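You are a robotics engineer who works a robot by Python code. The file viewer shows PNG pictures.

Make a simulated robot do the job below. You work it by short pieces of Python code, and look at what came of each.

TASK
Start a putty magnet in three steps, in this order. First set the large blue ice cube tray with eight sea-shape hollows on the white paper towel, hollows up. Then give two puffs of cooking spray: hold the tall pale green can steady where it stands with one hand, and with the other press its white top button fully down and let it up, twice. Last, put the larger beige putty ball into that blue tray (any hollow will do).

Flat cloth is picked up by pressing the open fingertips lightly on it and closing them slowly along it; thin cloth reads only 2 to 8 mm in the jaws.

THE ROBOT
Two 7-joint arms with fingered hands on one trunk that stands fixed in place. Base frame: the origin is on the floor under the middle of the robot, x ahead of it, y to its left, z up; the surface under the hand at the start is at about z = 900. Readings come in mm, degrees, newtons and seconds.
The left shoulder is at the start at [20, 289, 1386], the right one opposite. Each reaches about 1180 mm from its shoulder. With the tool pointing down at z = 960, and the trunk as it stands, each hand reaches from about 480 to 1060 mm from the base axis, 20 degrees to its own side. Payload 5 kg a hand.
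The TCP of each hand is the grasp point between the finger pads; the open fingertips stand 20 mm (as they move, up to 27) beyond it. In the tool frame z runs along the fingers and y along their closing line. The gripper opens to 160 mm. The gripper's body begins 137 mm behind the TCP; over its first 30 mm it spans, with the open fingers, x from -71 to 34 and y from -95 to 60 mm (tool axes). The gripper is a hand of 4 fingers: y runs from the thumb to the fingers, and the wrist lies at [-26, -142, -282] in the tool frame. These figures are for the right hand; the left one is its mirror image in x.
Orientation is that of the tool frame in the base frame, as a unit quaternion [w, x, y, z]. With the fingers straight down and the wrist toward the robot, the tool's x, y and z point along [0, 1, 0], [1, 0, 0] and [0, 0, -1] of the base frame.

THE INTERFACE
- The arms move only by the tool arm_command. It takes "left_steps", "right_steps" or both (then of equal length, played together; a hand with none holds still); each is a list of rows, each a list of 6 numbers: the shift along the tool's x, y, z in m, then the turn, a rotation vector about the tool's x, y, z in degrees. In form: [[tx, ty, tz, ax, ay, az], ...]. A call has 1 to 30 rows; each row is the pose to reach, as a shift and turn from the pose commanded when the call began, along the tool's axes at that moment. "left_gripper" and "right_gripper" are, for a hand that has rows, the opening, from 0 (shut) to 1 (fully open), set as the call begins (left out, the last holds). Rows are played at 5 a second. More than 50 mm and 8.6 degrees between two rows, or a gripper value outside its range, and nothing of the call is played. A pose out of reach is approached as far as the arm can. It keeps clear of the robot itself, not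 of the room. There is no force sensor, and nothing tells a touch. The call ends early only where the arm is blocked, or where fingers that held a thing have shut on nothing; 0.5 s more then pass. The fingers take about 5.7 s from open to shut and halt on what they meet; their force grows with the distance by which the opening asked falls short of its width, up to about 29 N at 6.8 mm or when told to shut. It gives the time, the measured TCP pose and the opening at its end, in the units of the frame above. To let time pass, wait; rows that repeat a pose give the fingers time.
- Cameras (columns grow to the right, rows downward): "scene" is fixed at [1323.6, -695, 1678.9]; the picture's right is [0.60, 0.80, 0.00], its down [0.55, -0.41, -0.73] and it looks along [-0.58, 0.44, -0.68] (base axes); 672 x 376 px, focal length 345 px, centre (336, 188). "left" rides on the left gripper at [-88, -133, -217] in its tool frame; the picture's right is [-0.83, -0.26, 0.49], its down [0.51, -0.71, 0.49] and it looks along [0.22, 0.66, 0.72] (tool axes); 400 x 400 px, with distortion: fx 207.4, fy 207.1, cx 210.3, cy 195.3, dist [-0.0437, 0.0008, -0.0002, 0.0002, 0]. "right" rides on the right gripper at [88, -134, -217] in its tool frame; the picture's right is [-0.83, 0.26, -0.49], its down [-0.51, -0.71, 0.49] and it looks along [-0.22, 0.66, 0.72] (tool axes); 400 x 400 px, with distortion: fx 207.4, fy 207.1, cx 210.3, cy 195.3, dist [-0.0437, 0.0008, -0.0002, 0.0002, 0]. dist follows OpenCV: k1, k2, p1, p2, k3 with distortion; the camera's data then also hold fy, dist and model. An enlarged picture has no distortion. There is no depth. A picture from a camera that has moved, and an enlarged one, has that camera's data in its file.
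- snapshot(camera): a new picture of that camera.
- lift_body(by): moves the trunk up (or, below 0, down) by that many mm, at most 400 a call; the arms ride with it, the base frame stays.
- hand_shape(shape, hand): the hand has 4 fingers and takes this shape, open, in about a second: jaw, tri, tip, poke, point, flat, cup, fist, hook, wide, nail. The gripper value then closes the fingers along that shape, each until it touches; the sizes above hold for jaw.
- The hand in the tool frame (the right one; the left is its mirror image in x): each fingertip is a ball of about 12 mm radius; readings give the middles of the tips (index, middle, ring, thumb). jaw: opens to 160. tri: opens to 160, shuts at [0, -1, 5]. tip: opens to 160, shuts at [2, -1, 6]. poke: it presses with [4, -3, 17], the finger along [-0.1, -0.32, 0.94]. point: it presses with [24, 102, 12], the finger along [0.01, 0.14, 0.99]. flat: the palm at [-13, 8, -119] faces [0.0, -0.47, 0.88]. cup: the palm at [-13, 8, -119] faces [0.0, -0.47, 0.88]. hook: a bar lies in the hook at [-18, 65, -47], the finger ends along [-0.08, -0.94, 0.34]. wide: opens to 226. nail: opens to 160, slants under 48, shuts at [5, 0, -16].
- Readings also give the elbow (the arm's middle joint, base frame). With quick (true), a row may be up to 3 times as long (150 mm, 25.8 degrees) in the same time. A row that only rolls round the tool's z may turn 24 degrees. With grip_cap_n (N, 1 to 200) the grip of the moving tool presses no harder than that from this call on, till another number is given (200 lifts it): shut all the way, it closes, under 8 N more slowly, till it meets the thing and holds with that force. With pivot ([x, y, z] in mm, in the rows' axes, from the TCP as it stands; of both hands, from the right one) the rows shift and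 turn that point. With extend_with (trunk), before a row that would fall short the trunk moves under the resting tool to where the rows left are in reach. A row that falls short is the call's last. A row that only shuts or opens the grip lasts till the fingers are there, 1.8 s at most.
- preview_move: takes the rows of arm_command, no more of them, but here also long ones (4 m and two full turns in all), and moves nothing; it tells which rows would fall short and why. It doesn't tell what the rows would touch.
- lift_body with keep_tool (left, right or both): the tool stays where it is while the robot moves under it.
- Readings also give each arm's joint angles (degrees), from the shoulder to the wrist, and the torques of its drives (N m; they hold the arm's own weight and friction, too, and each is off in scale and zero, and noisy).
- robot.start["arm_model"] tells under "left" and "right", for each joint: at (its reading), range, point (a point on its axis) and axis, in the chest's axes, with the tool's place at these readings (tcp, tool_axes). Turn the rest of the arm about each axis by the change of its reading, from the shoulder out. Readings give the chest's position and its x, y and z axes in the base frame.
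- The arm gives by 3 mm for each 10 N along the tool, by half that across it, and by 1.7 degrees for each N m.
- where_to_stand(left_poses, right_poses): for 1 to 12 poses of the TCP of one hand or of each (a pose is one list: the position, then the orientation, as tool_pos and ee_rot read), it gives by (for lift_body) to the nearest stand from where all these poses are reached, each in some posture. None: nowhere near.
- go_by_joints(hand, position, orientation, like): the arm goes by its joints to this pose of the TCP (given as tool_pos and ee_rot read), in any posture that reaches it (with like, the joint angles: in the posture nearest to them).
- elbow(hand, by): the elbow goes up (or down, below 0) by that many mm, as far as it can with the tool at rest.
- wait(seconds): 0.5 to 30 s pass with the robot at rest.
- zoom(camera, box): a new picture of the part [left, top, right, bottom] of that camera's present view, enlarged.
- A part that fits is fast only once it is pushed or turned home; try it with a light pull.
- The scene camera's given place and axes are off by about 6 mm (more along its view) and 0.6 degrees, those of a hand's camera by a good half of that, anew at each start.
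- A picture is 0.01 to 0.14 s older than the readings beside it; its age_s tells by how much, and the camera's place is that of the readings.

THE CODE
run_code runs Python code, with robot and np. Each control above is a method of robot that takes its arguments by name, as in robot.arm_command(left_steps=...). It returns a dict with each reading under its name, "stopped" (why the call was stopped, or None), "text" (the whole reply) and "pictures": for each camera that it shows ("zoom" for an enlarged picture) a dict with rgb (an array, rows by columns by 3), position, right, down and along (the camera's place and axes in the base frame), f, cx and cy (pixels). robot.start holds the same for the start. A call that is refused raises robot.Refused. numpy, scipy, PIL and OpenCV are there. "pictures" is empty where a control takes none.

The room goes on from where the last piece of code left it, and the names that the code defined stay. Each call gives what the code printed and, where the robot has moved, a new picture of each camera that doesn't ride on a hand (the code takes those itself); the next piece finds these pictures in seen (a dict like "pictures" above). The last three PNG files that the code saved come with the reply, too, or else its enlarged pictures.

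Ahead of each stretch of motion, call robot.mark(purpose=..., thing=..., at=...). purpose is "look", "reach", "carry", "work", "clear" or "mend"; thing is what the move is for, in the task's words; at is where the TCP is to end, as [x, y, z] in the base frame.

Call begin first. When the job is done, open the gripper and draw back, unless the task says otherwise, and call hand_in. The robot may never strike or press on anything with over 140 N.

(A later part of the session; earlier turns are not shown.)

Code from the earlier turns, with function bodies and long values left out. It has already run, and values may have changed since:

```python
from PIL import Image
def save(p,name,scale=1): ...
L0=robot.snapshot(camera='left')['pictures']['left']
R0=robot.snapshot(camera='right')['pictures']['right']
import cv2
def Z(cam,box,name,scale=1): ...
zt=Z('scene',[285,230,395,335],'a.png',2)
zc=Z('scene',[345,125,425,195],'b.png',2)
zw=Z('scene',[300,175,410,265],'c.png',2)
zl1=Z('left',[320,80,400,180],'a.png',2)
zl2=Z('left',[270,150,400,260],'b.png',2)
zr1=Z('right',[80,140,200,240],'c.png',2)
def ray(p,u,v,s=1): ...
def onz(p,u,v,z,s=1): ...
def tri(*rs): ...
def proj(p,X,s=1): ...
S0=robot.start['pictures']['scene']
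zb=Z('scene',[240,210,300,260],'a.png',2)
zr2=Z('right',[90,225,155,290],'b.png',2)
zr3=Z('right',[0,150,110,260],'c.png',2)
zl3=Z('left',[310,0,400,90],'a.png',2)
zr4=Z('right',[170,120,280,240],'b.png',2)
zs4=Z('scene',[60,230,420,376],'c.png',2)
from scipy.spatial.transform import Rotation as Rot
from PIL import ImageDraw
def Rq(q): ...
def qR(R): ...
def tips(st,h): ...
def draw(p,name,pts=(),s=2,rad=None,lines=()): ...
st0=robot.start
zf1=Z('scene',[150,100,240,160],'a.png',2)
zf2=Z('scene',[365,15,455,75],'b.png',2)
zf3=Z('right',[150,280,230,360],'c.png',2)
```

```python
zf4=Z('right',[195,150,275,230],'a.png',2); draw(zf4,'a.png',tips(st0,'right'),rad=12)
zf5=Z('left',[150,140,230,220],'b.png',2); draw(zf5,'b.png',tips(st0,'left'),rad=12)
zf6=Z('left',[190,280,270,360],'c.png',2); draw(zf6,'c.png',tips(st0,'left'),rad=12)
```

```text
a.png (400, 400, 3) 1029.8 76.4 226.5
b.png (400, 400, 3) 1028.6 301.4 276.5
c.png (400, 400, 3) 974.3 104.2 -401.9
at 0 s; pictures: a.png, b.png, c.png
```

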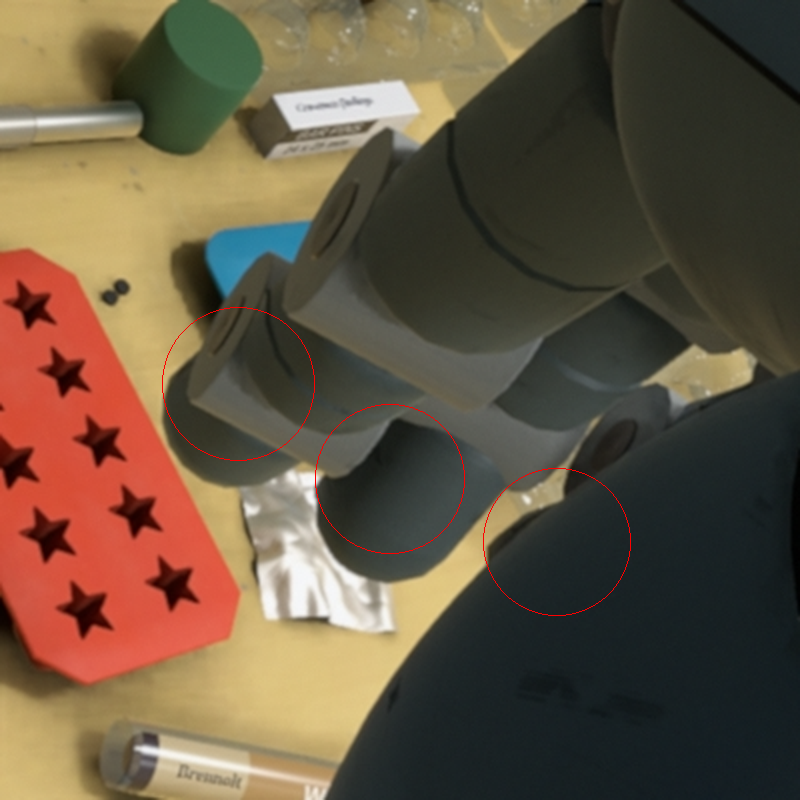

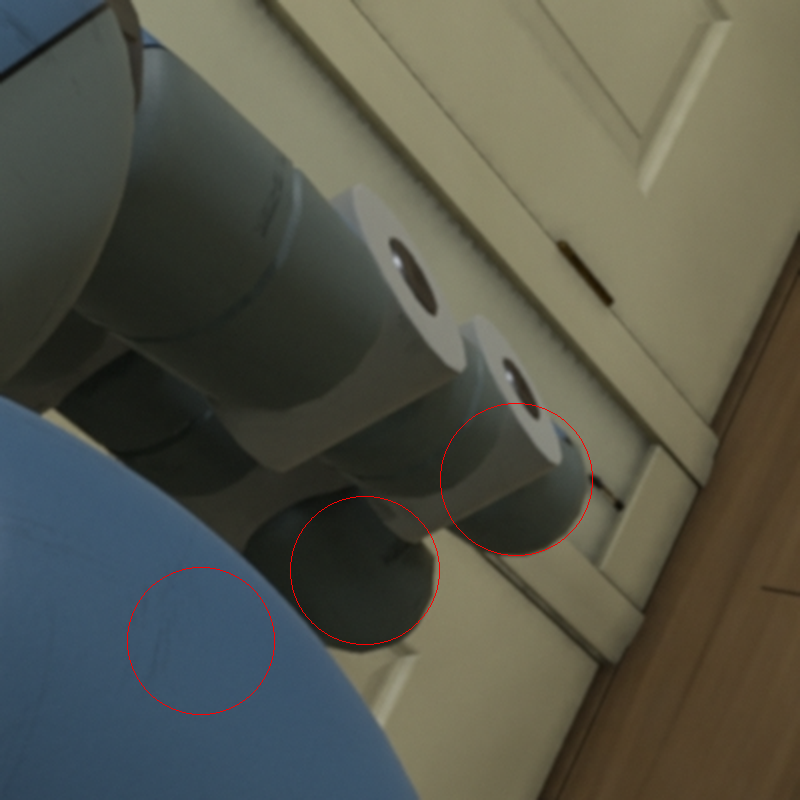

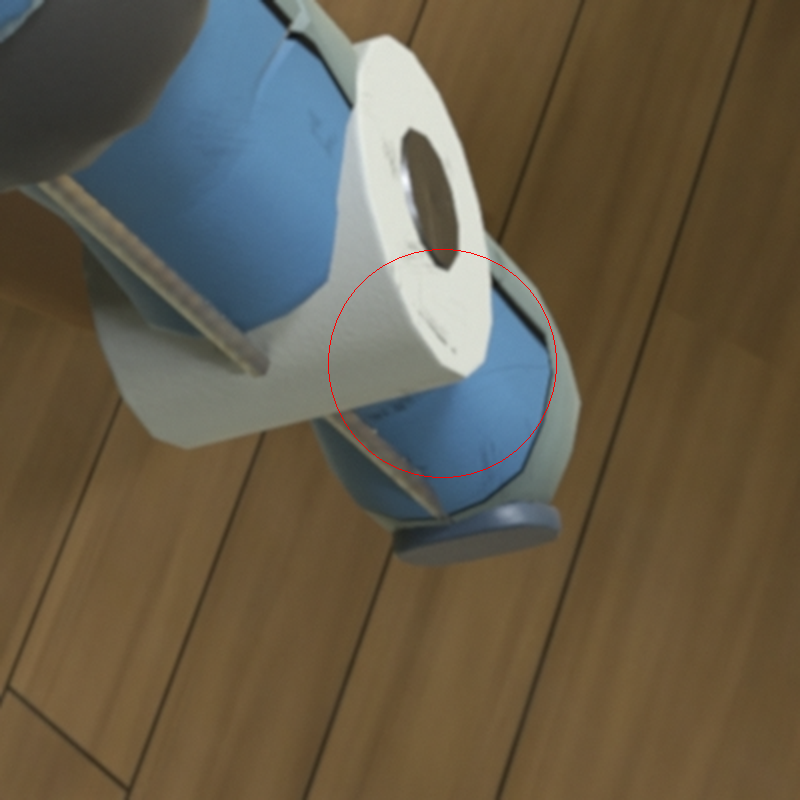

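```python
from scipy.optimize import least_squares
for p in (zt,zc,zw,zb,zf1,zf2,zs4,S0): p['cam']='scene'
for p in (zl1,zl2,zl3,zf5,zf6,L0): p['cam']='left'
for p in (zr1,zr2,zr3,zr4,zf3,zf4,R0): p['cam']='right'
CAL={c:np.zeros(6) for c in ('scene','left','right')}
def cor(p,cal=None):
    c=(cal or CAL)[p['cam']]
    A=np.array([p['right'],p['down'],p['along']]).T
    A2=A@Rot.from_rotvec(np.radians(c[3:])).as_matrix()
    q=dict(p); q['position']=p['position']+A@c[:3]; q['right'],q['down'],q['along']=A2.T
    return q
OBS={
'pink':[(zt,945,150),(zl1,99,575),(zr1,154,229),(zl2,321,77),(zr3,747,122),(zw,866,634)],
'brown':[(zt,839,34),(zl1,194,653),(zr1,77,302),(zl2,397,138),(zr3,668,196),(zw,742,499)],
'yellow':[(zw,901,479),(zl2,278,159),(zr3,601,105)],
'silver':[(zw,984,554),(zl2,233,115),(zr3,657,56)],
'white':[(zw,847,415),(zl2,304,217),(zr3,527,154)],
'cardA':[(zt,486,128),(zl1,645,617),(zr1,243,562)],
'cardB':[(zt,550,15),(zl1,571,749),(zr1,93,560)],
's1':[(zt,652,588),(zl1,424,223),(zr1,563,335)],
's2':[(zt,604,536),(zl1,472,241),(zr1,552,364)],
's3':[(zt,534,563),(zl1,542,213),(zr1,585,390)],
's4':[(zt,538,634),(zl1,534,179),(zr1,613,380)],
'ha':[(zt,508,211),(zl1,605,462),(zr1,356,485)],
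'hb':[(zt,510,249),(zl1,599,433),(zr1,384,474)],
'button':[(zc,692,90),(zl2,116,346)],
'brush':[(zw,1077,511),(zl2,160,202),(zr3,538,36)],
'ball':[(zb,660,388),(zr2,421,370)],
'spot1':[(zb,420,250),(zr2,312,706)],
'spot2':[(zb,96,581),(zr2,730,699)],
'spot3':[(zb,206,497),(zr2,625,681)],
'spot4':[(zw,861,202),(zl2,249,450),(zr3,152,205)],
'ring3':[(zw,347,215),(zr3,342,623)],
'tw3':[(zw,432,484),(zl2,657,205),(zr3,685,433)],
}
tr=tips(st0,'right');tl=tips(st0,'left')
KN=[(zf1,938,440,tr[0]),(zf1,752,520,tr[1]),(zf1,550,560,tr[2]),(zf2,826,597,tl[0]),(zf2,929,574,tl[1]),
    (zf4,241,410,tr[0]),(zf4,392,506,tr[1]),(zf5,514,480,tl[0]),(zf5,361,577,tl[1])]
def BA(flat=('cardA','cardB','spot1','spot2','spot3','spot4')):
    names=list(OBS); cams=list(CAL)
    x0=np.concatenate([np.zeros(18),[900]]+[tri(*[ray(p,u,v,2) for p,u,v in OBS[n]])[0] for n in names])
    def res(x):
        cal={c:x[6*i:6*i+6] for i,c in enumerate(cams)}
        r=list(cal['scene']/[4,4,7,.4,.4,.4])+list(cal['left']/[2.5,2.5,3.5,.25,.25,.25])+list(cal['right']/[2.5,2.5,3.5,.25,.25,.25])+[(x[18]-900)/3]
        cache={}
        def C(p):
            if id(p) not in cache: cache[id(p)]=cor(p,cal)
            return cache[id(p)]
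        for i,n in enumerate(names):
            X=x[19+3*i:22+3*i]
            for p,u,v in OBS[n]:
                q=C(p); dep=(X-q['position'])@q['along']
                r+=list((proj(q,X,2)-[u,v])*dep/(2*p['f'])/0.6)
            if n in flat: r.append((X[2]-x[18]-(0.6 if 'card' in n else 0))/0.5)
        for p,u,v,X in KN:
            q=C(p); dep=(X-q['position'])@q['along']
            r+=list((proj(q,X,2)-[u,v])*dep/(2*p['f'])/1.3)
        return np.array(r)
    s=least_squares(res,x0)
    for i,c in enumerate(cams): CAL[c]=s.x[6*i:6*i+6]; print(c,np.round(CAL[c],2).tolist())
    print('table',s.x[18],'rms',np.sqrt(np.mean(s.fun**2)))
    return {n:s.x[19+3*i:22+3*i] for i,n in enumerate(names)}
PT=BA()
for n in PT: print(n,PT[n])
```

```text
scene [-0.25, 0.06, -3.65, -0.19, 0.1, 0.06]
left [-0.08, -0.79, 0.65, -0.11, 0.16, -0.01]
right [-0.05, -2.82, 0.66, 0.18, 0.0, 0.18]
table 901.7798559513475 rms 0.4712596766872986
pink [ 947.6 -271.6  923.2]
brown [ 885.8 -271.9  930. ]
yellow [ 910.8 -223.6  929.9]
silver [ 950.7 -223.2  929.9]
white [ 875.1 -215.   923. ]
cardA [ 823.2 -395.9  902.5]
cardB [ 791.7 -344.   902.4]
s1 [1020.9 -465.1  924.5]
s2 [ 997.8 -467.5  925.8]
s3 [ 992.  -490.8  926.4]
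s4 [1011.  -502.6  924.2]
ha [ 873.8 -419.7  925.7]
hb [ 886.9 -428.   924.8]
button [ 748.   -80.1 1112.8]
brush [ 943.7 -169.7  904.5]
ball [ 720.7 -479.   915.3]
spot1 [ 651.4 -496.   901.8]
spot2 [ 687.6 -580.   901.7]
spot3 [ 681.9 -555.6  901.7]
spot4 [ 786.2 -126.6  901.8]
ring3 [ 676.3 -288.4  904.3]
tw3 [ 800.9 -338.1  903.6]
at 0 s; pictures: none, as the robot has not moved
```

```python
from scipy import ndimage as ndi
def ortho(p,xs,ys,z):
    X,Y=np.meshgrid(xs,ys); P=np.stack([X,Y,np.zeros_like(X)+z],-1).reshape(-1,3)
    uv=proj(cor(p),P).reshape(X.shape+(2,)).astype(np.float32)
    return cv2.remap(np.asarray(p['rgb']).astype(np.uint8),uv[...,0],uv[...,1],cv2.INTER_LINEAR)
xs=np.arange(620,920,1.);ys=np.arange(-100,-380,-1.)
zs=np.arange(896,956,1.)
def nrm(a,s=5):
    a=a.astype(float)[...,2]; a=ndi.gaussian_filter(a,1.0); return a
def ncc(a,b,s=6):
    g=lambda x:ndi.gaussian_filter(x,s)
    ma,mb=g(a),g(b); return (g(a*b)-ma*mb)/np.sqrt((g(a*a)-ma*ma+2)*(g(b*b)-mb*mb+2))
sc=[]
for z_ in zs:
    a,b,c=[nrm(ortho(p,xs,ys,z_)) for p in (zw,zl2,zr3)]
    sc.append(ncc(a,b)+ncc(a,c)+ncc(b,c))
sc=np.array(sc); H=zs[ndi.gaussian_filter(sc,(1,3,3)).argmax(0)]
o=ortho(zr3,xs,ys,H)
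hm=cv2.applyColorMap(((H-896)/60*255).astype(np.uint8),cv2.COLORMAP_JET)[...,::-1]
Image.fromarray(np.hstack([o,hm])).resize((1500,700)).save('a.png')
t=np.array([.766,-.643]);n=np.array([.643,.766]);c=np.array([764,-243])
for b in range(60,-61,-20):
    print(b,[int(H[int(-100-(c+a*t+b*n)[1]),int((c+a*t+b*n)[0]-620)]) for a in range(-100,101,10)])
```

```text
60 [955, 924, 925, 912, 912, 913, 911, 911, 910, 910, 909, 908, 908, 911, 913, 913, 913, 914, 917, 920, 921]
40 [921, 922, 923, 912, 912, 915, 918, 918, 915, 912, 911, 909, 907, 906, 907, 910, 914, 917, 917, 916, 917]
20 [919, 919, 912, 907, 910, 913, 916, 923, 921, 917, 915, 909, 906, 906, 909, 915, 918, 913, 909, 911, 912]
0 [925, 925, 913, 907, 908, 910, 921, 923, 923, 916, 912, 909, 907, 909, 916, 919, 919, 916, 918, 920, 902]
-20 [926, 926, 915, 907, 907, 909, 920, 922, 921, 915, 912, 909, 907, 909, 914, 919, 920, 917, 916, 916, 923]
-40 [936, 935, 922, 909, 909, 910, 915, 916, 914, 912, 909, 907, 907, 910, 911, 913, 915, 907, 903, 903, 903]
-60 [941, 939, 928, 921, 912, 909, 909, 908, 904, 904, 904, 904, 905, 907, 909, 907, 906, 906, 905, 903, 903]
at 0 s; pictures: a.png
```

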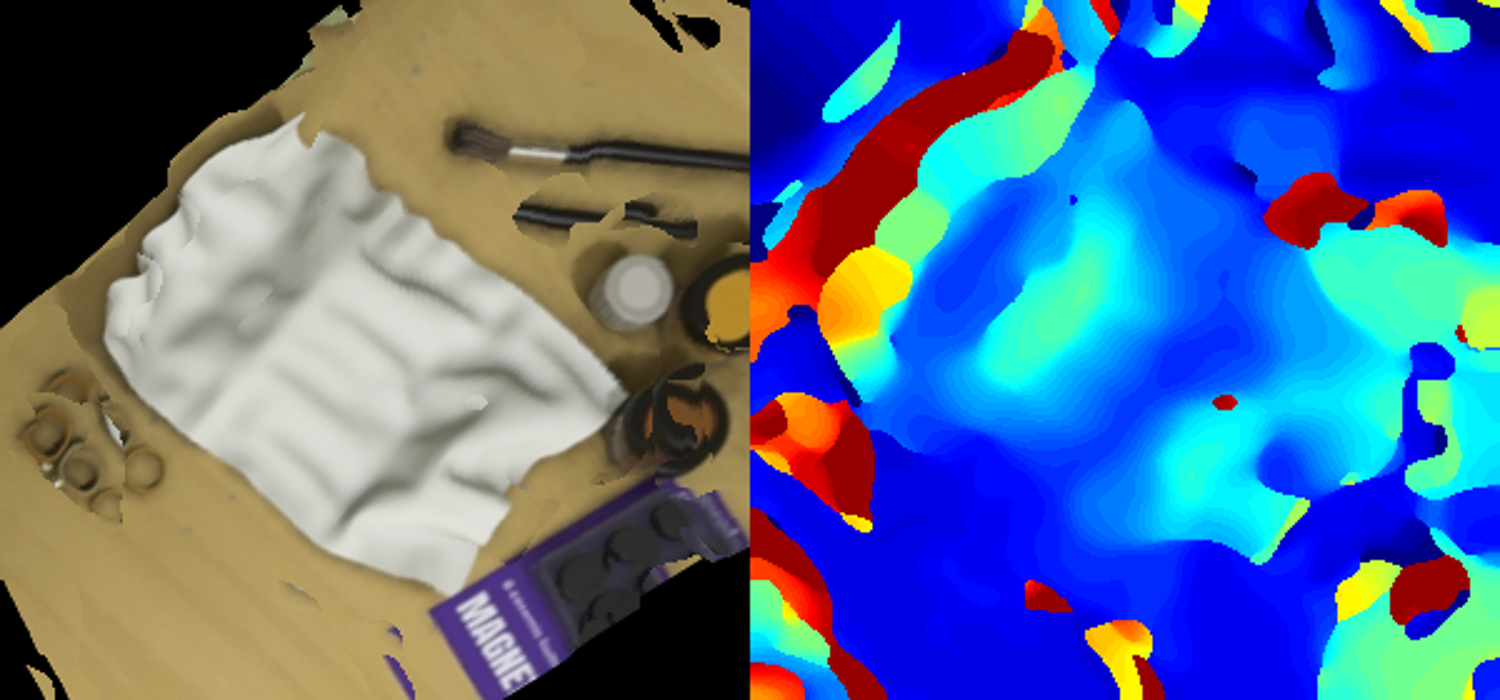

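```python
q=cor(zt)
E={n:onz(q,u,v,925,2) for n,(u,v) in dict(lt=(471,190),lb=(491,670),bl=(540,707),br=(800,686),rb=(840,630),rt=(768,165),tr=(730,137),tl=(510,152)).items()}
d=(E['lb']-E['lt'])+(E['rb']-E['rt']); ang=np.degrees(np.arctan2(d[1],d[0])); print(ang)
def tn(a): a=np.radians(a); return np.array([np.cos(a),np.sin(a),0]),np.array([-np.sin(a),np.cos(a),0])
T0,N0=tn(ang)
for n in E: print(n,round(E[n]@T0,1),round(E[n]@N0,1))
tc=np.mean([E[k]@T0 for k in('bl','br','tr','tl')]); nc=np.mean([E[k]@N0 for k in('lt','lb','rb','rt')])
TRAY0=tc*T0+nc*N0+[0,0,925]; print(TRAY0)
def Rdown(yaw,ty=0,tx=0):
    R=Rot.from_euler('z',yaw,degrees=True).as_matrix()@np.array([[0,1,0],[1,0,0],[0,0,-1.]]).T
    return R@Rot.from_euler('y',ty,degrees=True).as_matrix()@Rot.from_euler('x',tx,degrees=True).as_matrix()
CMD={h:(np.array(st0[h+'_tool_pos']),Rq(st0[h+'_ee_rot'])) for h in('left','right')}
def rows_of(h,poses):
    p0,R0=CMD[h]
    return [[float(x) for x in list(R0.T@(p-p0)/1000)+list(Rot.from_matrix(R0.T@R).as_rotvec(degrees=True))] for p,R in poses]
for off,til in [(-10,0),(-40,5),(-25,10),(-40,10),(-20,15),(-40,15),(-20,20)]:
    R=Rdown(ang+90,-til); p=TRAY0+off*T0+[0,0,5]
    w=p+R@[-26,-142,-282]
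    print(off,til,R[:,2].round(2).tolist(),w,np.linalg.norm(w-[20,-289,1386]).round(),robot.where_to_stand(right_poses=[list(map(float,p))+qR(R)])['text'][:200])
    print('   ',robot.preview_move(right_steps=rows_of('right',[(p+[0,0,80],R),(p,R)]))['text'][:400])
```

```text
-31.823222621370373
lt 952.7 91.0
lb 1135.4 90.5
bl 1148.6 105.2
br 1149.1 186.8
rb 1132.0 201.9
rt 951.2 201.4
tr 937.3 188.8
tl 936.9 106.1
[ 963.3 -425.7  925. ]
-10 0 [0.0, 0.0, -1.0] [ 902.  -554.8 1212. ] 937.0 by: None
    right hand would fall short: row 1, 2 (row 1: the arm is stretched; short by 66.0 mm and 8.0 degrees; no clear posture reaches the last pose from here; with extend_with the robot looks for a place from which the rows are in reach)
right fingertips at the last pose, as now bent (base frame): [[993.0, -336.0, 928.0], [1019.0, -351.0, 927.0], [1044.0, -365.0, 933.0], [906.0, -498.0, 930.0]]
-40 5 [0.07, -0.05, -1.0] [ 855.5 -526.  1213.2] 886.0 by: None
    right hand would fall short: row 1, 2 (row 1: the arm is stretched; short by 10.0 mm and 1.0 degrees; no clear posture reaches the last pose from here; it does with the tool turned by [-16.0, -25.0, 0.0] degrees about the base axes; with extend_with the robot looks for a place from which the rows are in reach)
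right fingertips at the last pose, as now bent (base frame): [[968.0, -320.0, 927.0], [9
-25 10 [0.15, -0.09, -0.98] [ 847.3 -520.9 1212.2] 877.0 by: None
    right hand would fall short: row 2 (row 2: the arm is stretched; short by 67.0 mm and 0.0 degrees; the last pose is in reach with the trunk moved by -100.0 mm; with extend_with the robot looks for a place from which the rows are in reach)
right fingertips at the last pose, as now bent (base frame): [[981.0, -328.0, 926.0], [1007.0, -343.0, 931.0], [1031.0, -357.0, 942.0], [893.0, -490.0, 930.0]]
-40 10 [0.15, -0.09, -0.98] [ 834.6 -513.  1212.2] 862.0 by: None
    every row is in reach
right fingertips at the last pose, as now bent (base frame): [[969.0, -320.0, 926.0], [994.0, -335.0, 931.0], [1018.0, -349.0, 942.0], [881.0, -482.0, 930.0]]
-20 15 [0.22, -0.14, -0.97] [ 830.7 -510.6 1209.1] 859.0 by: None
    every row is in reach
right fingertips at the last pose, as now bent (base frame): [[986.0, -331.0, 925.0], [1012.0, -346.0, 932.0], [1035.0, -359.0, 946.0], [898.0, -493.0, 930.0]]
-40 15 [0.22, -0.14, -0.97] [ 813.7 -500.  1209.1] 840.0 by: None
    every row is in reach
right fingertips at the last pose, as now bent (base frame): [[969.0, -321.0, 925.0], [995.0, -335.0, 932.0], [1018.0, -348.0, 946.0], [881.0, -482.0, 930.0]]
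-20 20 [0.29, -0.18, -0.94] [ 810.2 -497.9 1203.9] 837.0 by: -200.0
    every row is in reach
right fingertips at the last pose, as now bent (base frame): [[987.0, -332.0, 925.0], [1012.0, -346.0, 934.0], [1033.0, -358.0, 950.0], [898.0, -493.0, 930.0]]
at 0 s; pictures: scene
```

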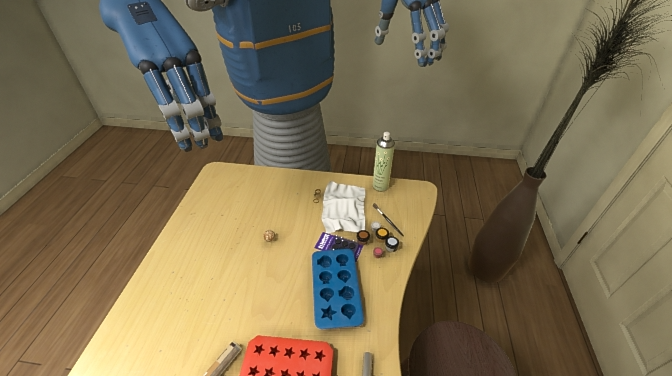

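```python
from scipy.spatial.transform import Slerp
def Rside(head,pitch=0):
    a=np.radians(head); z=np.array([np.cos(a),np.sin(a),0]); x=np.array([0,0,-1.]); y=np.cross(z,x)
    return np.array([x,y,z]).T@Rot.from_euler('y',pitch,degrees=True).as_matrix()
CAN=np.array([748,-80.,1010])
for head in (-20,-35,-50,-65,-80):
    R=Rside(head)
    r=robot.preview_move(left_steps=rows_of('left',[(CAN-110*R[:,2]+[0,0,30],R),(CAN,R)]))
    print(head,CAN+R@[26,-142,-282],r['text'][:330])
print(r.keys())
R=Rdown(58.2,-16)
seq=[(TRAY0-28*T0+[0,0,80],R),(TRAY0-28*T0+[0,0,5],R),(TRAY0-28*T0+[0,0,70],R),(np.array([732,-216,1000.]),Rdown(46,-16)),(np.array([732,-216,935.]),Rdown(46,-16)),(np.array([732,-216,1100.]),Rdown(46,-16)),(np.array([748,-80,1130.]),Rdown(60,0,10)),(np.array([720,-480,1000.]),Rdown(10)),(np.array([720,-480,925.]),Rdown(10))]
print(robot.preview_move(right_steps=rows_of('right',seq))['text'])
```

```text
-20 [ 434.4 -117.   984. ] every row is in reach
left fingertips at the last pose, as now bent (base frame): [[782.0, 4.0, 1022.0], [784.0, 5.0, 992.0], [778.0, 8.0, 963.0], [718.0, -168.0, 1011.0]]
-35 [435.6 -34.6 984. ] every row is in reach
left fingertips at the last pose, as now bent (base frame): [[803.0, -8.0, 1022.0], [804.0, -8.0, 992.0], [800.0, -3.0, 963.0], [696.0, -157.0, 1011.0]]
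-50 [458.   44.7 984. ] every row is in reach
left fingertips at the last pose, as now bent (base frame): [[820.0, -25.0, 1022.0], [821.0, -25.0, 992.0], [818.0, -20.0, 963.0], [677.0, -142.0, 1011.0]]
-65 [500.1 115.6 984. ] every row is in reach
left fingertips at the last pose, as now bent (base frame): [[831.0, -46.0, 1022.0], [833.0, -46.0, 992.0], [831.0, -40.0, 963.0], [664.0, -122.0, 1011.0]]
-80 [559.2 173.1 984. ] every row is in reach
left fingertips at the last pose, as now bent (base frame): [[837.0, -69.0, 1022.0], [838.0, -69.0, 992.0], [838.0, -63.0, 963.0], [656.0, -99.0, 1011.0]]
dict_keys(['stopped', 'text', 'every row is in reach', 'left fingertips at the last pose, as now bent (base frame)', 'pictures'])
every row is in reach
right fingertips at the last pose, as now bent (base frame): [[808.0, -452.0, 923.0], [814.0, -481.0, 922.0], [820.0, -510.0, 928.0], [628.0, -495.0, 924.0]]
at 0 s; pictures: scene
```

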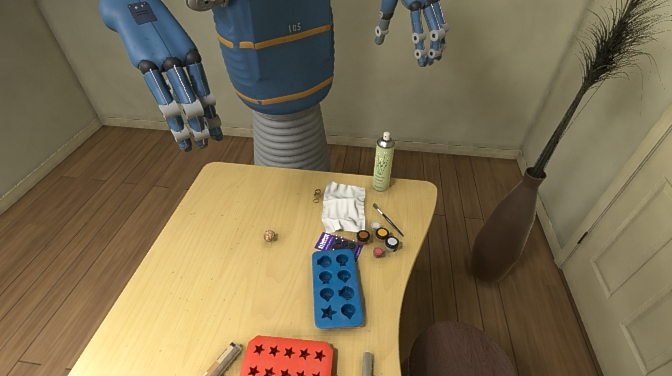

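```python
def T3(*obs): return tri(*[ray(cor(p),u,v,2) for p,u,v in obs])
def Z(cam,box,name,scale=2):
    p=robot.zoom(camera=cam,box=[int(b) for b in box])['pictures']['zoom']; p['cam']=cam; save(p,name,scale); return p
def totool(st,h,X): return (np.array(X)-st[h+'_tool_pos'])@Rq(st[h+'_ee_rot'])
for n,o in dict(PIP=[(zf2,738,290),(zf5,413,276)],DIP=[(zf2,768,490),(zf5,521,388)],TIP=[(zf2,269,205),(zf6,430,198)]).items():
    X,e=T3(*o); print(n,totool(st0,'left',X),e)
zh=Z('scene',[80,0,240,160],'a.png')
# can outline
def circ(c,r,n=36): return [np.array(c)+r*np.array([np.cos(a),np.sin(a),0]) for a in np.linspace(0,2*np.pi,n+1)]
L=[circ([748,-80,901.5],26.5),circ([748,-80,1078],27),circ([748,-80,1111],9.5),circ([748,-80,1092],15.5)]
draw(cor(zc),'b.png',lines=L); draw(cor(zl2),'c.png',lines=L)
```

```text
PIP [-28.7  68.3 -58. ] [0.1, 0.1]
DIP [-25.   81.7 -19.5] [0.2, 0.2]
TIP [-18.3 -85.6 -30.8] [0.0, 0.0]
at 0 s; pictures: a.png, b.png, c.png
```

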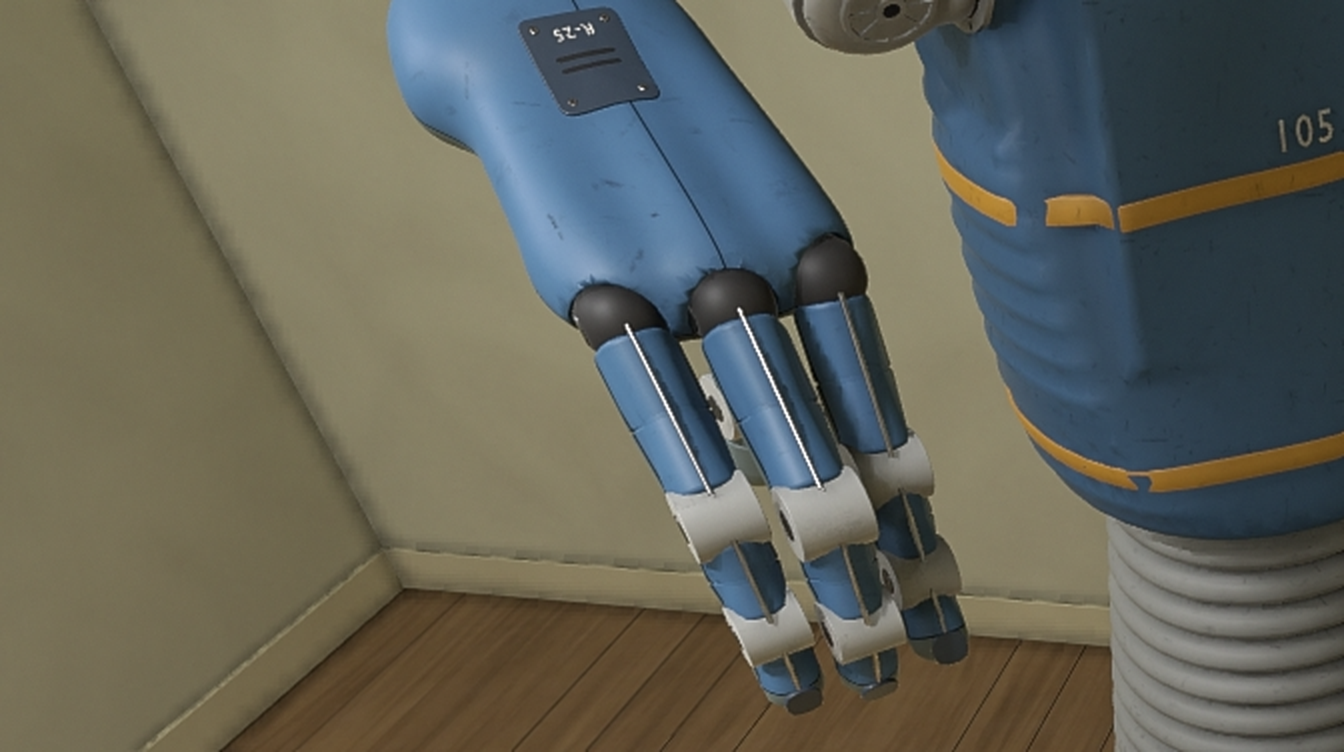

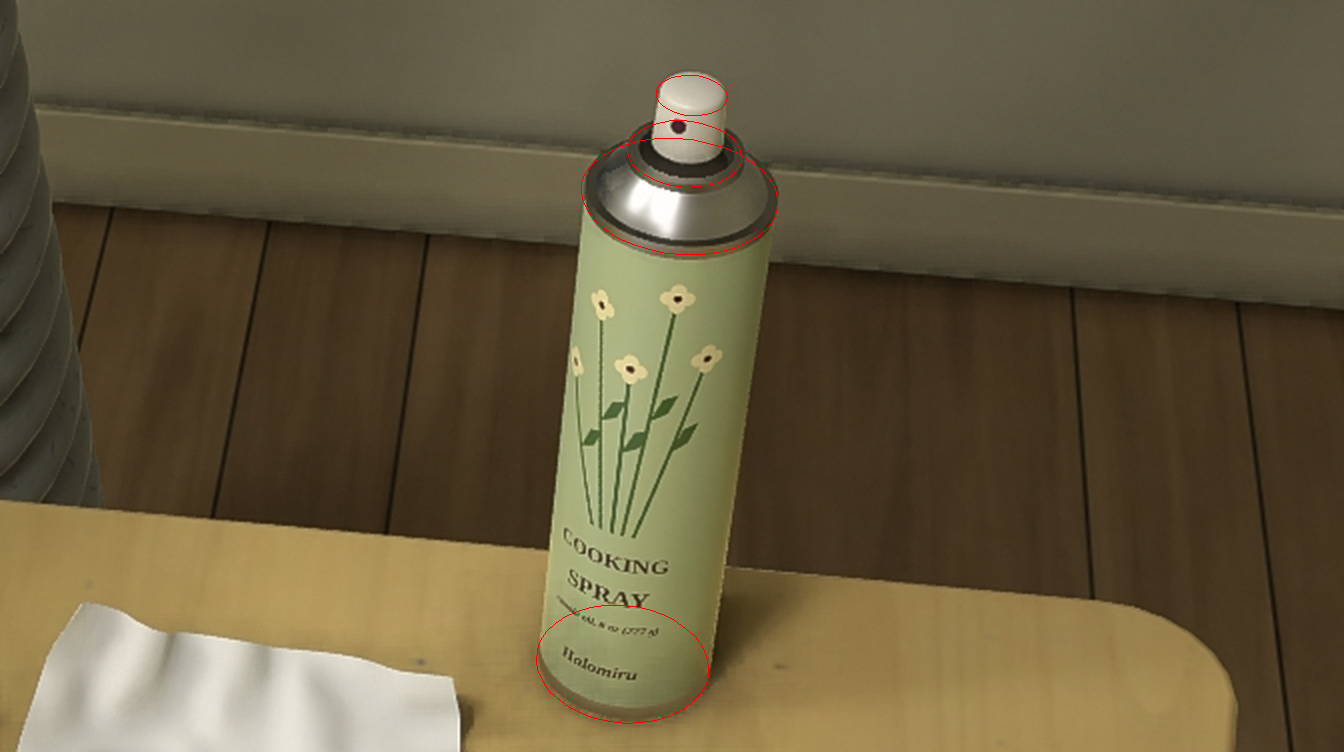

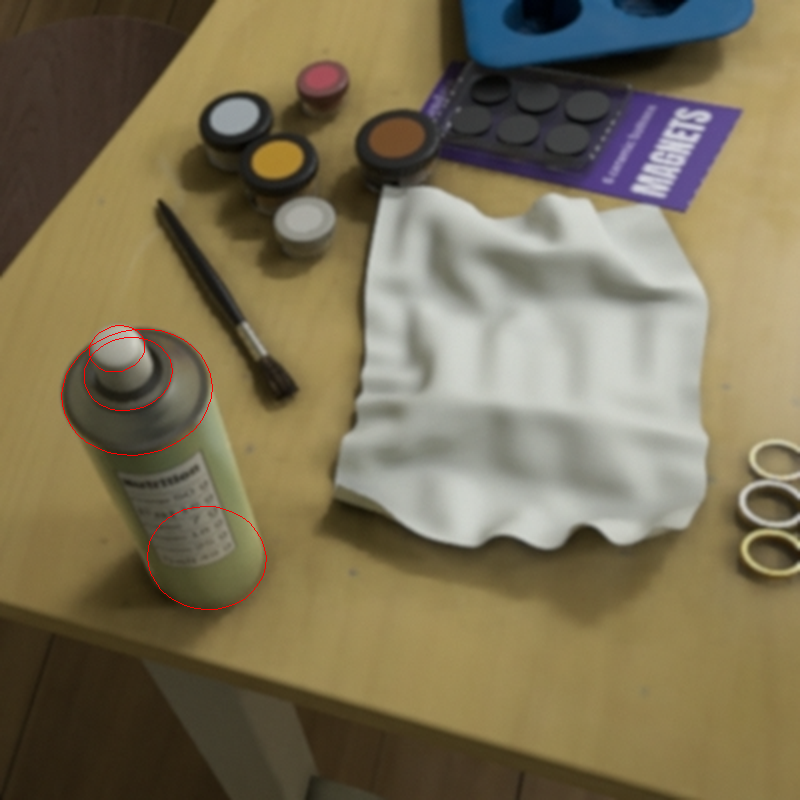

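```python
from scipy.interpolate import PchipInterpolator
def curve(h,wps,blend=0.35,N=400):
    """dense poses through waypoints with rounded corners"""
    P=[CMD[h][0]]+[np.array(w[0],float) for w in wps]; Rs=[CMD[h][1]]+[w[1] for w in wps]
    L=[max(np.linalg.norm(P[i+1]-P[i]),np.degrees(Rot.from_matrix(Rs[i].T@Rs[i+1]).magnitude())*5.8,1e-3) for i in range(len(wps))]
    s=np.concatenate([[0],np.cumsum(L)]); ss=np.linspace(0,s[-1],N)
    Q=np.array([Rot.from_matrix(R).as_quat() for R in Rs])
    for i in range(1,len(Q)):
        if Q[i]@Q[i-1]<0: Q[i]*=-1
    V=np.hstack([np.array(P),Q]); f=lambda x:np.array([np.interp(x,s,V[:,k]) for k in range(7)]).T
    D=f(ss)
    for i in range(1,len(P)-1):
        b=blend*min(L[i-1],L[i]); m=np.abs(ss-s[i])<b
        if m.any():
            u=((ss[m]-s[i]+b)/(2*b))[:,None]; D[m]=(1-u)**2*f(s[i]-b)+2*u*(1-u)*V[i]+u*u*f(s[i]+b)
    return D,s[-1]
def ease(n,ramp=2.5):
    v=np.array([min(1,(i+.75)/ramp,(n-i-.25)/ramp) for i in range(n)]); return np.cumsum(v)/v.sum()
def plan(step=44,blend=0.5,**H):
    C={h:curve(h,w,blend) for h,w in H.items()}; Lm=max(c[1] for c in C.values())
    n=1
    while np.diff(np.r_[0,ease(n)]).max()*Lm>step: n+=1
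    out={}
    for h,(D,_) in C.items():
        V=np.array([np.interp(ease(n),np.linspace(0,1,len(D)),D[:,k]) for k in range(7)]).T
        out[h]=[(v[:3],Rot.from_quat(v[3:]).as_matrix()) for v in V]
    return out
LOG=[]
def show(r,hs=('right',)):
    print('t',r['time_s'],'stopped',r['stopped'],'chest',r['chest position'])
    for h in hs:
        R=Rq(r[h+'_ee_rot'])
        print(h,r[h+'_tool_pos'],'err',np.array(r[h+'_tool_pos'])-CMD[h][0],Rot.from_matrix(CMD[h][1].T@R).as_rotvec(degrees=True),'gap',r[h+'_finger_gap'],r[h+'_shape'])
        print(' tips',r[h+'_fingertips'],'\n base',tips(r,h).round(1).tolist()); print(' q',r[h+'_joint angles'],'tau',r[h+'_joint torques'],'elbow',r[h+'_elbow'])
def go(step=44,blend=0.5,left=None,right=None,dry=False,**kw):
    global ST
    H={h:w for h,w in (('left',left),('right',right)) if w}
    pl=plan(step,blend,**H); a={h+'_steps':rows_of(h,pl[h]) for h in pl}
    if dry:
        print(len(list(pl.values())[0]),'rows',robot.preview_move(**a)['text']); return pl
    r=robot.arm_command(**a,**kw); ST=r; LOG.append(r)
    for h in pl: CMD[h]=pl[h][-1]
    show(r,tuple(pl))
    if r['stopped']: print(r['text'])
    return r
def mark(pu,th,at): robot.mark(purpose=pu,thing=th,at=[float(x) for x in at])
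RG=Rdown(ang+90,-16); PG=TRAY0-29*T0; PG[2]=929
mark('reach','large blue ice cube tray',PG)
ST=robot.hand_shape(shape='tri',hand='right'); show(ST)
r=go(right=[(PG+[-25,-10,130],RG),(PG+[0,0,50],RG)],right_gripper=0.88,blend=0.8)
print(r['pictures'].keys())
za=Z('scene',[270,210,400,345],'a.png'); draw(cor(za),'a.png',tips(ST,'right'),rad=12)
Ra=robot.snapshot(camera='right')['pictures']['right']; Ra['cam']='right'; save(Ra,'b.png',2)
```

```text
t 0.9 stopped None chest [10.0, -2.4, 1384.5]
right [656.9, -562.3, 1306.6] err [-0.5 -0.4  0.1] [0. 0. 0.] gap 157.7 tri
 tips [[14.7, 91.3, 5.2], [-15.0, 91.4, 6.0], [-45.7, -11.2, -83.9], [0.2, -92.3, 3.0]] 
 base [[748.2, -547.6, 1301.1], [748.3, -577.3, 1300.3], [645.9, -608.0, 1390.5], [564.6, -562.1, 1303.9]]
 q [143.3, -8.5, -53.9, 100.2, -102.2, 55.0, 97.3] tau [41.62, -8.94, -11.46, -17.91, 3.5, 0.64, -0.66] elbow [301.3, -251.5, 1731.0]
t 4.1 stopped None chest [11.8, -1.0, 1384.0]
right [940.8, -409.5, 979.2] err [2.2 0.9 0.2] [-0.  -0.   0.1] gap 139.5 tri
 tips [[15.1, 82.1, 6.5], [-16.0, 82.4, 5.5], [-45.7, -11.5, -87.0], [0.0, -84.5, 5.2]] 
 base [[973.4, -333.1, 968.8], [998.7, -348.5, 978.4], [951.6, -429.8, 1075.4], [897.4, -482.0, 974.2]]
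 q [98.8, 3.7, -34.3, 42.5, -96.2, 55.1, 63.3] tau [62.17, -2.93, -3.89, -18.68, 3.68, 1.28, -0.28] elbow [466.1, -338.7, 1425.7]
dict_keys([])
at 4 s; pictures: scene, a.png, b.png
```

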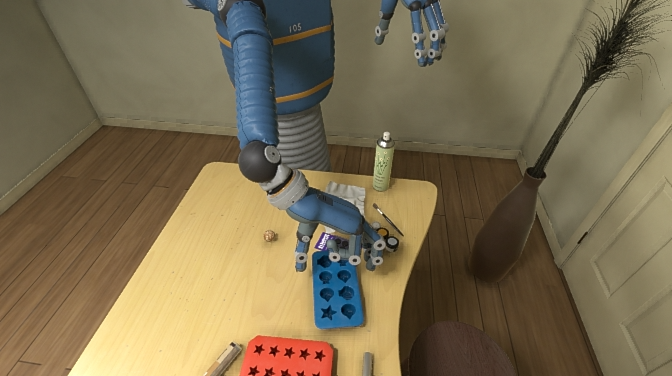

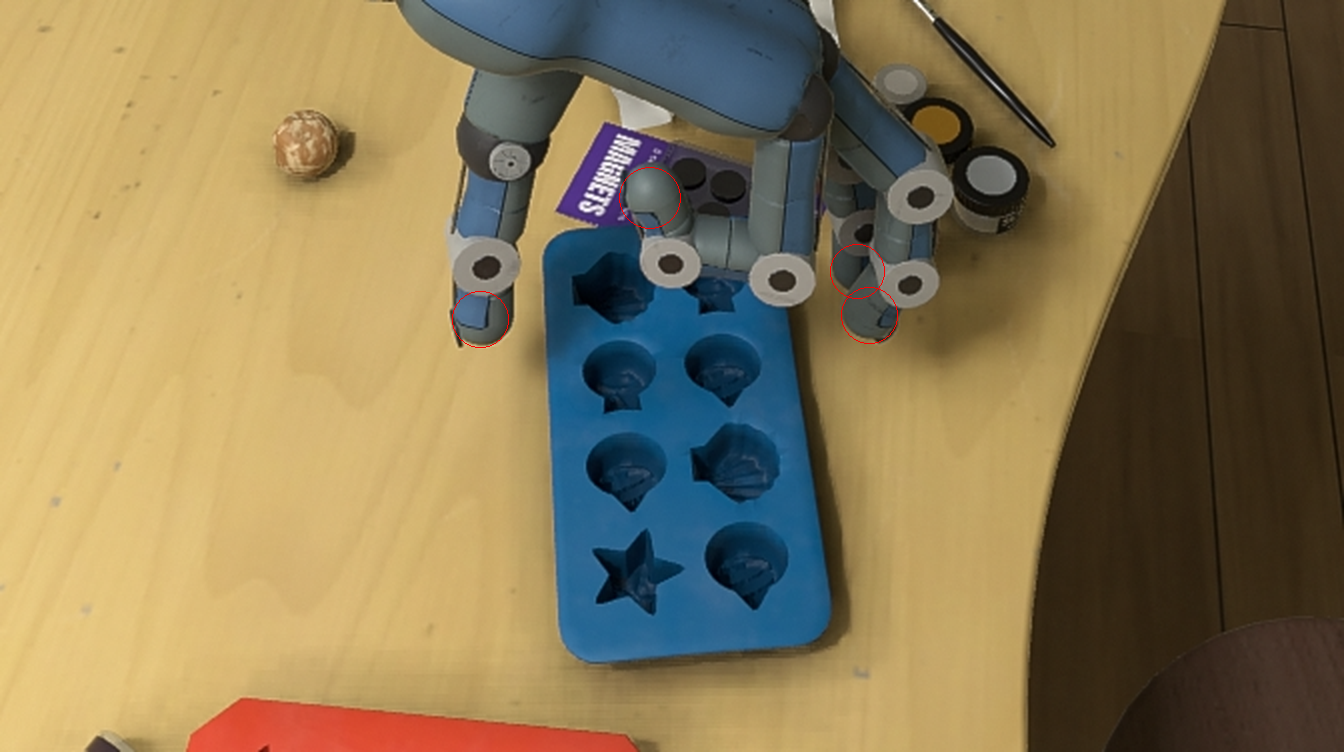

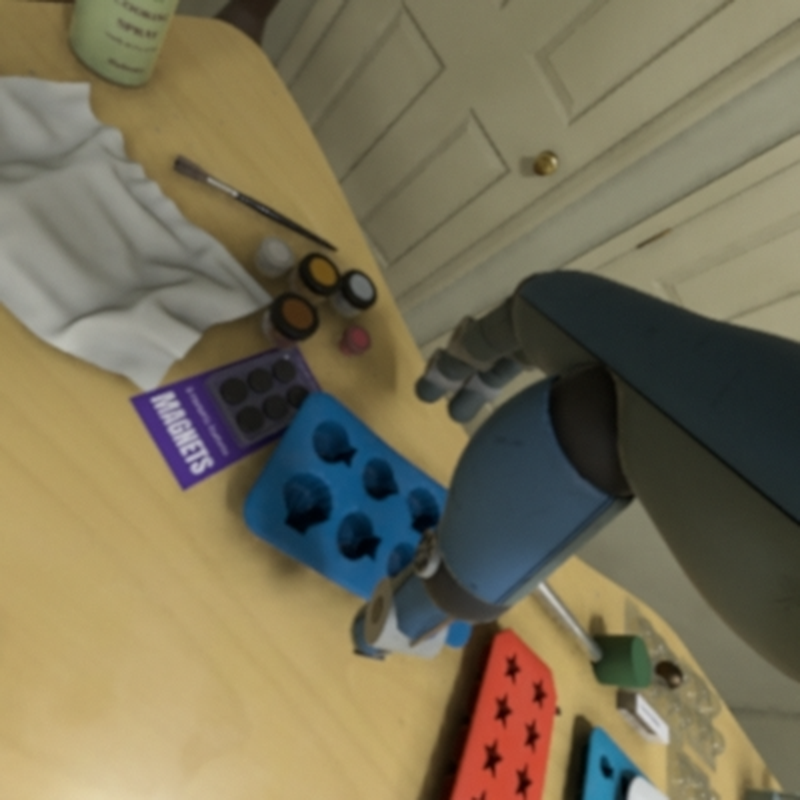

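```python
def trayline(c,a,z=None):
    t,n=tn(a); pts=[]
    for k,(sx,sy) in enumerate([(1,1),(-1,1),(-1,-1),(1,-1)]):
        for b in np.linspace(k*90,k*90+90,6):
            b=np.radians(b); pts.append(np.array(c)+(sx*93+13*np.cos(b))*t+(sy*42.5+13*np.sin(b))*n)
    return pts+[pts[0]]
zr5=Z('right',[55,120,235,300],'a.png'); draw(cor(zr5),'a.png',[PT[k] for k in PT],lines=[trayline(TRAY0,ang)])
zr6=Z('right',[200,280,400,400],'b.png')
zl4=Z('left',[320,80,400,180],'c.png'); draw(cor(zl4),'c.png',tips(ST,'right'),rad=12,lines=[trayline(TRAY0,ang)])
```

```text
at 4 s; pictures: a.png, b.png, c.png
```

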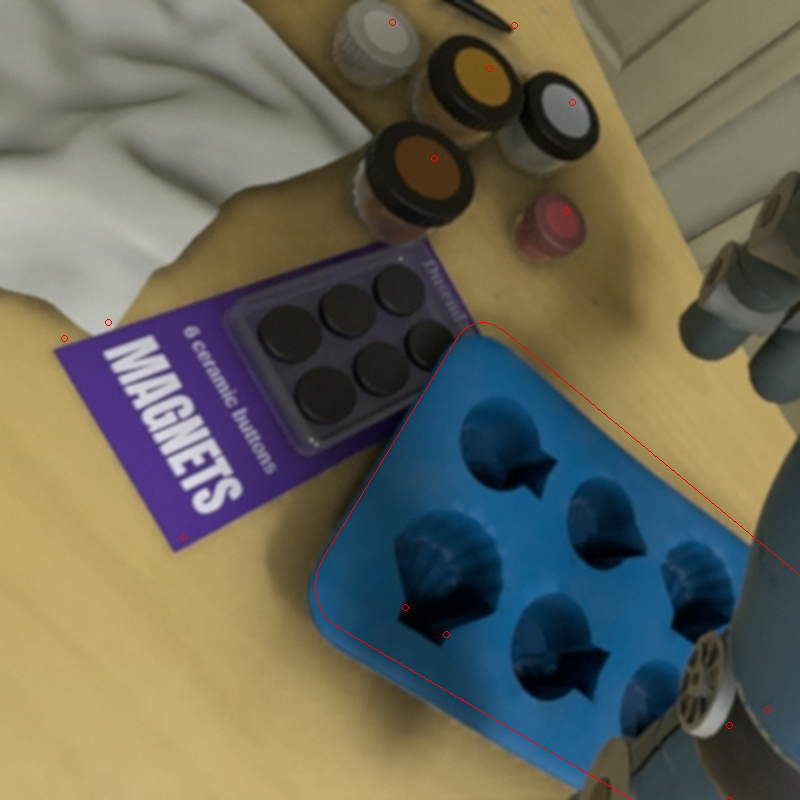

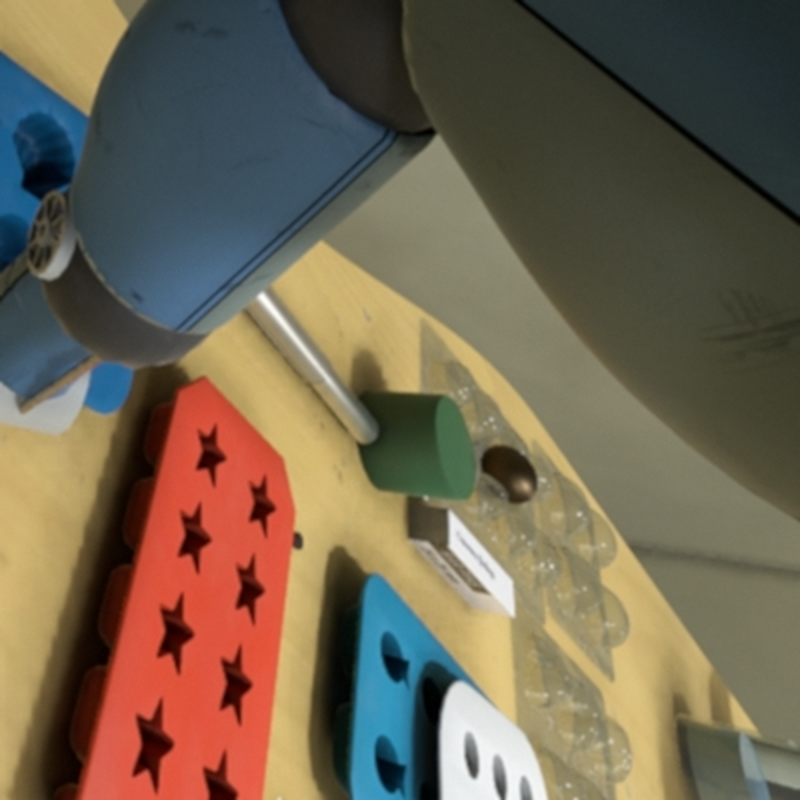

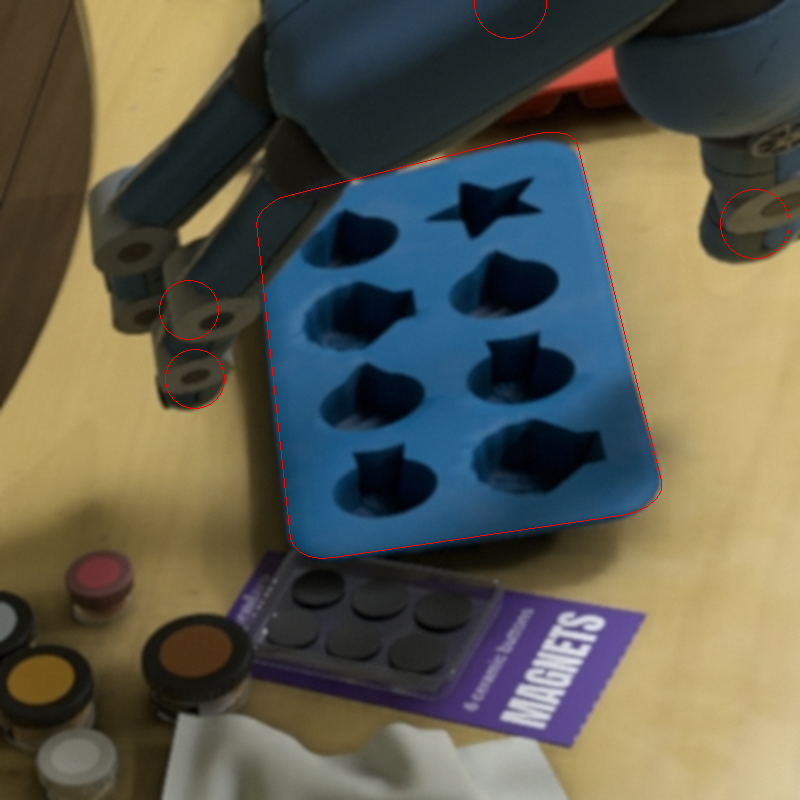

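```python
for k,(u,v) in dict(brown=(427,169),yellow=(482,77),silver=(566,111),white=(385,29),cardA=(175,552),cardB=(53,351),ha=(397,622),hb=(440,648),pink=(561,219)).items(): OBS[k].append((zr5,u,v))
tr2=tips(ST,'right')
KN+=[(za,652,193,tr2[2]),(za,869,314,tr2[1])]
PT=BA()
for n in PT: print(n,PT[n], [ (proj(cor(p),PT[n],2)-[u,v]).round().tolist() for p,u,v in OBS[n]])
```

```text
scene [0.72, 1.02, -5.46, -0.21, -0.01, 0.17]
left [-0.37, -1.43, 1.14, -0.19, 0.3, -0.05]
right [2.11, -6.16, 1.41, -0.15, -0.07, 0.03]
table 900.9353778746043 rms 0.5763453109289771
pink [ 948.  -273.1  921.6] [[0.0, -1.0], [-1.0, 0.0], [1.0, 0.0], [1.0, 1.0], [1.0, -0.0], [-1.0, -1.0], [-0.0, -0.0]]
brown [ 886.1 -273.4  928.5] [[0.0, 1.0], [1.0, -0.0], [-0.0, 0.0], [-0.0, -0.0], [-0.0, 0.0], [-0.0, 1.0], [1.0, -2.0]]
yellow [ 911.1 -225.   928.1] [[-0.0, 0.0], [-0.0, 0.0], [0.0, 1.0], [1.0, -1.0]]
silver [ 951.1 -224.7  927.9] [[0.0, 1.0], [1.0, 1.0], [0.0, -1.0], [1.0, -1.0]]
white [ 875.2 -216.2  921.7] [[0.0, -1.0], [1.0, 1.0], [0.0, -1.0], [1.0, 1.0]]
cardA [ 823.3 -397.7  901.5] [[1.0, 0.0], [0.0, -0.0], [0.0, 1.0], [-0.0, -1.0]]
cardB [ 791.7 -345.6  901.5] [[-1.0, -0.0], [-1.0, -0.0], [-0.0, 1.0], [1.0, 0.0]]
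s1 [1021.3 -466.8  923.1] [[-1.0, 1.0], [1.0, 1.0], [-0.0, -1.0]]
s2 [ 998.2 -469.3  924.5] [[-1.0, 2.0], [1.0, -0.0], [-2.0, -2.0]]
s3 [ 992.4 -492.6  925.2] [[0.0, 0.0], [-0.0, -2.0], [-1.0, 1.0]]
s4 [1011.4 -504.5  922.9] [[0.0, -1.0], [-1.0, 1.0], [2.0, 0.0]]
ha [ 874.1 -421.5  924.6] [[-0.0, 1.0], [1.0, -0.0], [0.0, 0.0], [-0.0, -1.0]]
hb [ 887.2 -429.8  923.8] [[0.0, -0.0], [-1.0, -1.0], [1.0, 0.0], [-1.0, -1.0]]
button [ 748.5  -80.9 1111.7] [[0.0, -0.0], [0.0, 0.0]]
brush [ 944.  -171.   902.7] [[-1.0, 1.0], [-0.0, -1.0], [-1.0, -0.0]]
ball [ 720.8 -480.9  914.8] [[-1.0, 0.0], [-1.0, -1.0]]
spot1 [ 651.3 -497.9  901. ] [[-1.0, 1.0], [-1.0, -0.0]]
spot2 [ 687.6 -582.1  901. ] [[2.0, 1.0], [1.0, 1.0]]
spot3 [ 681.8 -557.6  901. ] [[0.0, 1.0], [-0.0, 0.0]]
spot4 [ 786.3 -127.9  900.7] [[0.0, -0.0], [0.0, -1.0], [-1.0, -0.0]]
ring3 [ 676.3 -289.8  903.5] [[1.0, -0.0], [0.0, 0.0]]
tw3 [ 801.  -339.7  902.6] [[1.0, -1.0], [-1.0, -1.0], [0.0, 2.0]]
at 4 s; pictures: none, as the robot has not moved
```

```python
q=cor(zt)
E={n:onz(q,u,v,923,2) for n,(u,v) in dict(lt=(471,190),lb=(491,670),bl=(540,707),br=(800,686),rb=(840,630),rt=(768,165),tr=(730,137),tl=(510,152)).items()}
d=(E['lb']-E['lt'])+(E['rb']-E['rt']); print(np.degrees(np.arctan2(d[1],d[0])))
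tc=np.mean([E[k]@T0 for k in('bl','br','tr','tl')]); nc=np.mean([E[k]@N0 for k in('lt','lb','rb','rt')])
TRAY0=tc*T0+nc*N0+[0,0,923.5]; print(TRAY0)
PG=TRAY0-27*T0+1.0*N0-[2.2,0.9,0]; PG[2]=927.3
mark('reach','large blue ice cube tray',PG)
go(right=[(PG,RG)],step=18,dry=True)
r=go(right=[(PG,RG)],step=18)
def grip(h,g,n=1,**kw):
    global ST
    ST=robot.arm_command(**{h+'_steps':[[0,0,0,0,0,0]]*n,h+'_gripper':g},**kw); LOG.append(ST); show(ST,(h,)); return ST
if not r['stopped'] and np.linalg.norm(np.array(r['right_tool_pos'])-PG)<5:
    grip('right',0.0,grip_cap_n=14)
za2=Z('scene',[270,210,400,345],'a.png'); draw(cor(za2),'a.png',tips(ST,'right'),rad=12,lines=[trayline(TRAY0,ang)])
zr7=Z('right',[85,150,265,330],'b.png')
zl5=Z('left',[320,80,400,180],'c.png')
```

```text
-31.81639468641281
[ 963.3 -427.1  923.5]
5 rows every row is in reach
right fingertips at the last pose, as now bent (base frame): [[971.0, -335.0, 920.0], [996.0, -351.0, 929.0], [949.0, -431.0, 1026.0], [896.0, -483.0, 925.0]]
t 5.7 stopped None chest [11.9, -1.2, 1383.9]
right [941.1, -411.8, 928.2] err [2.4 1.1 0.9] [-0. -0. -0.] gap 139.5 tri
 tips [[15.1, 82.1, 6.5], [-16.0, 82.4, 5.5], [-45.7, -11.5, -87.0], [0.0, -84.5, 5.2]] 
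 base [[973.5, -335.3, 917.8], [998.9, -350.6, 927.4], [952.0, -432.1, 1024.4], [897.8, -484.4, 923.2]]
 q [93.1, 5.2, -33.7, 37.2, -94.9, 53.5, 63.0] tau [62.99, -0.98, -1.61, -18.68, 3.38, 1.19, -0.56] elbow [462.5, -348.6, 1378.6]
t 8.8 stopped None chest [11.9, -1.1, 1383.9]
right [938.6, -410.3, 930.0] err [-0.1  2.6  2.7] [-0.1 -0.2 -0. ] gap 104.9 tri
 tips [[14.9, 64.0, 5.9], [-14.6, 63.3, 6.2], [-44.6, -6.1, -101.8], [0.0, -67.8, 5.1]] 
 base [[961.5, -349.2, 920.3], [985.3, -364.8, 928.2], [947.5, -423.2, 1040.2], [904.1, -468.7, 925.0]]
 q [94.0, 4.8, -33.5, 39.1, -94.5, 53.2, 61.9] tau [62.26, -2.64, -3.44, -17.27, 3.54, 1.42, -0.6] elbow [469.0, -344.3, 1387.4]
at 9 s; pictures: scene, a.png, b.png, c.png
```

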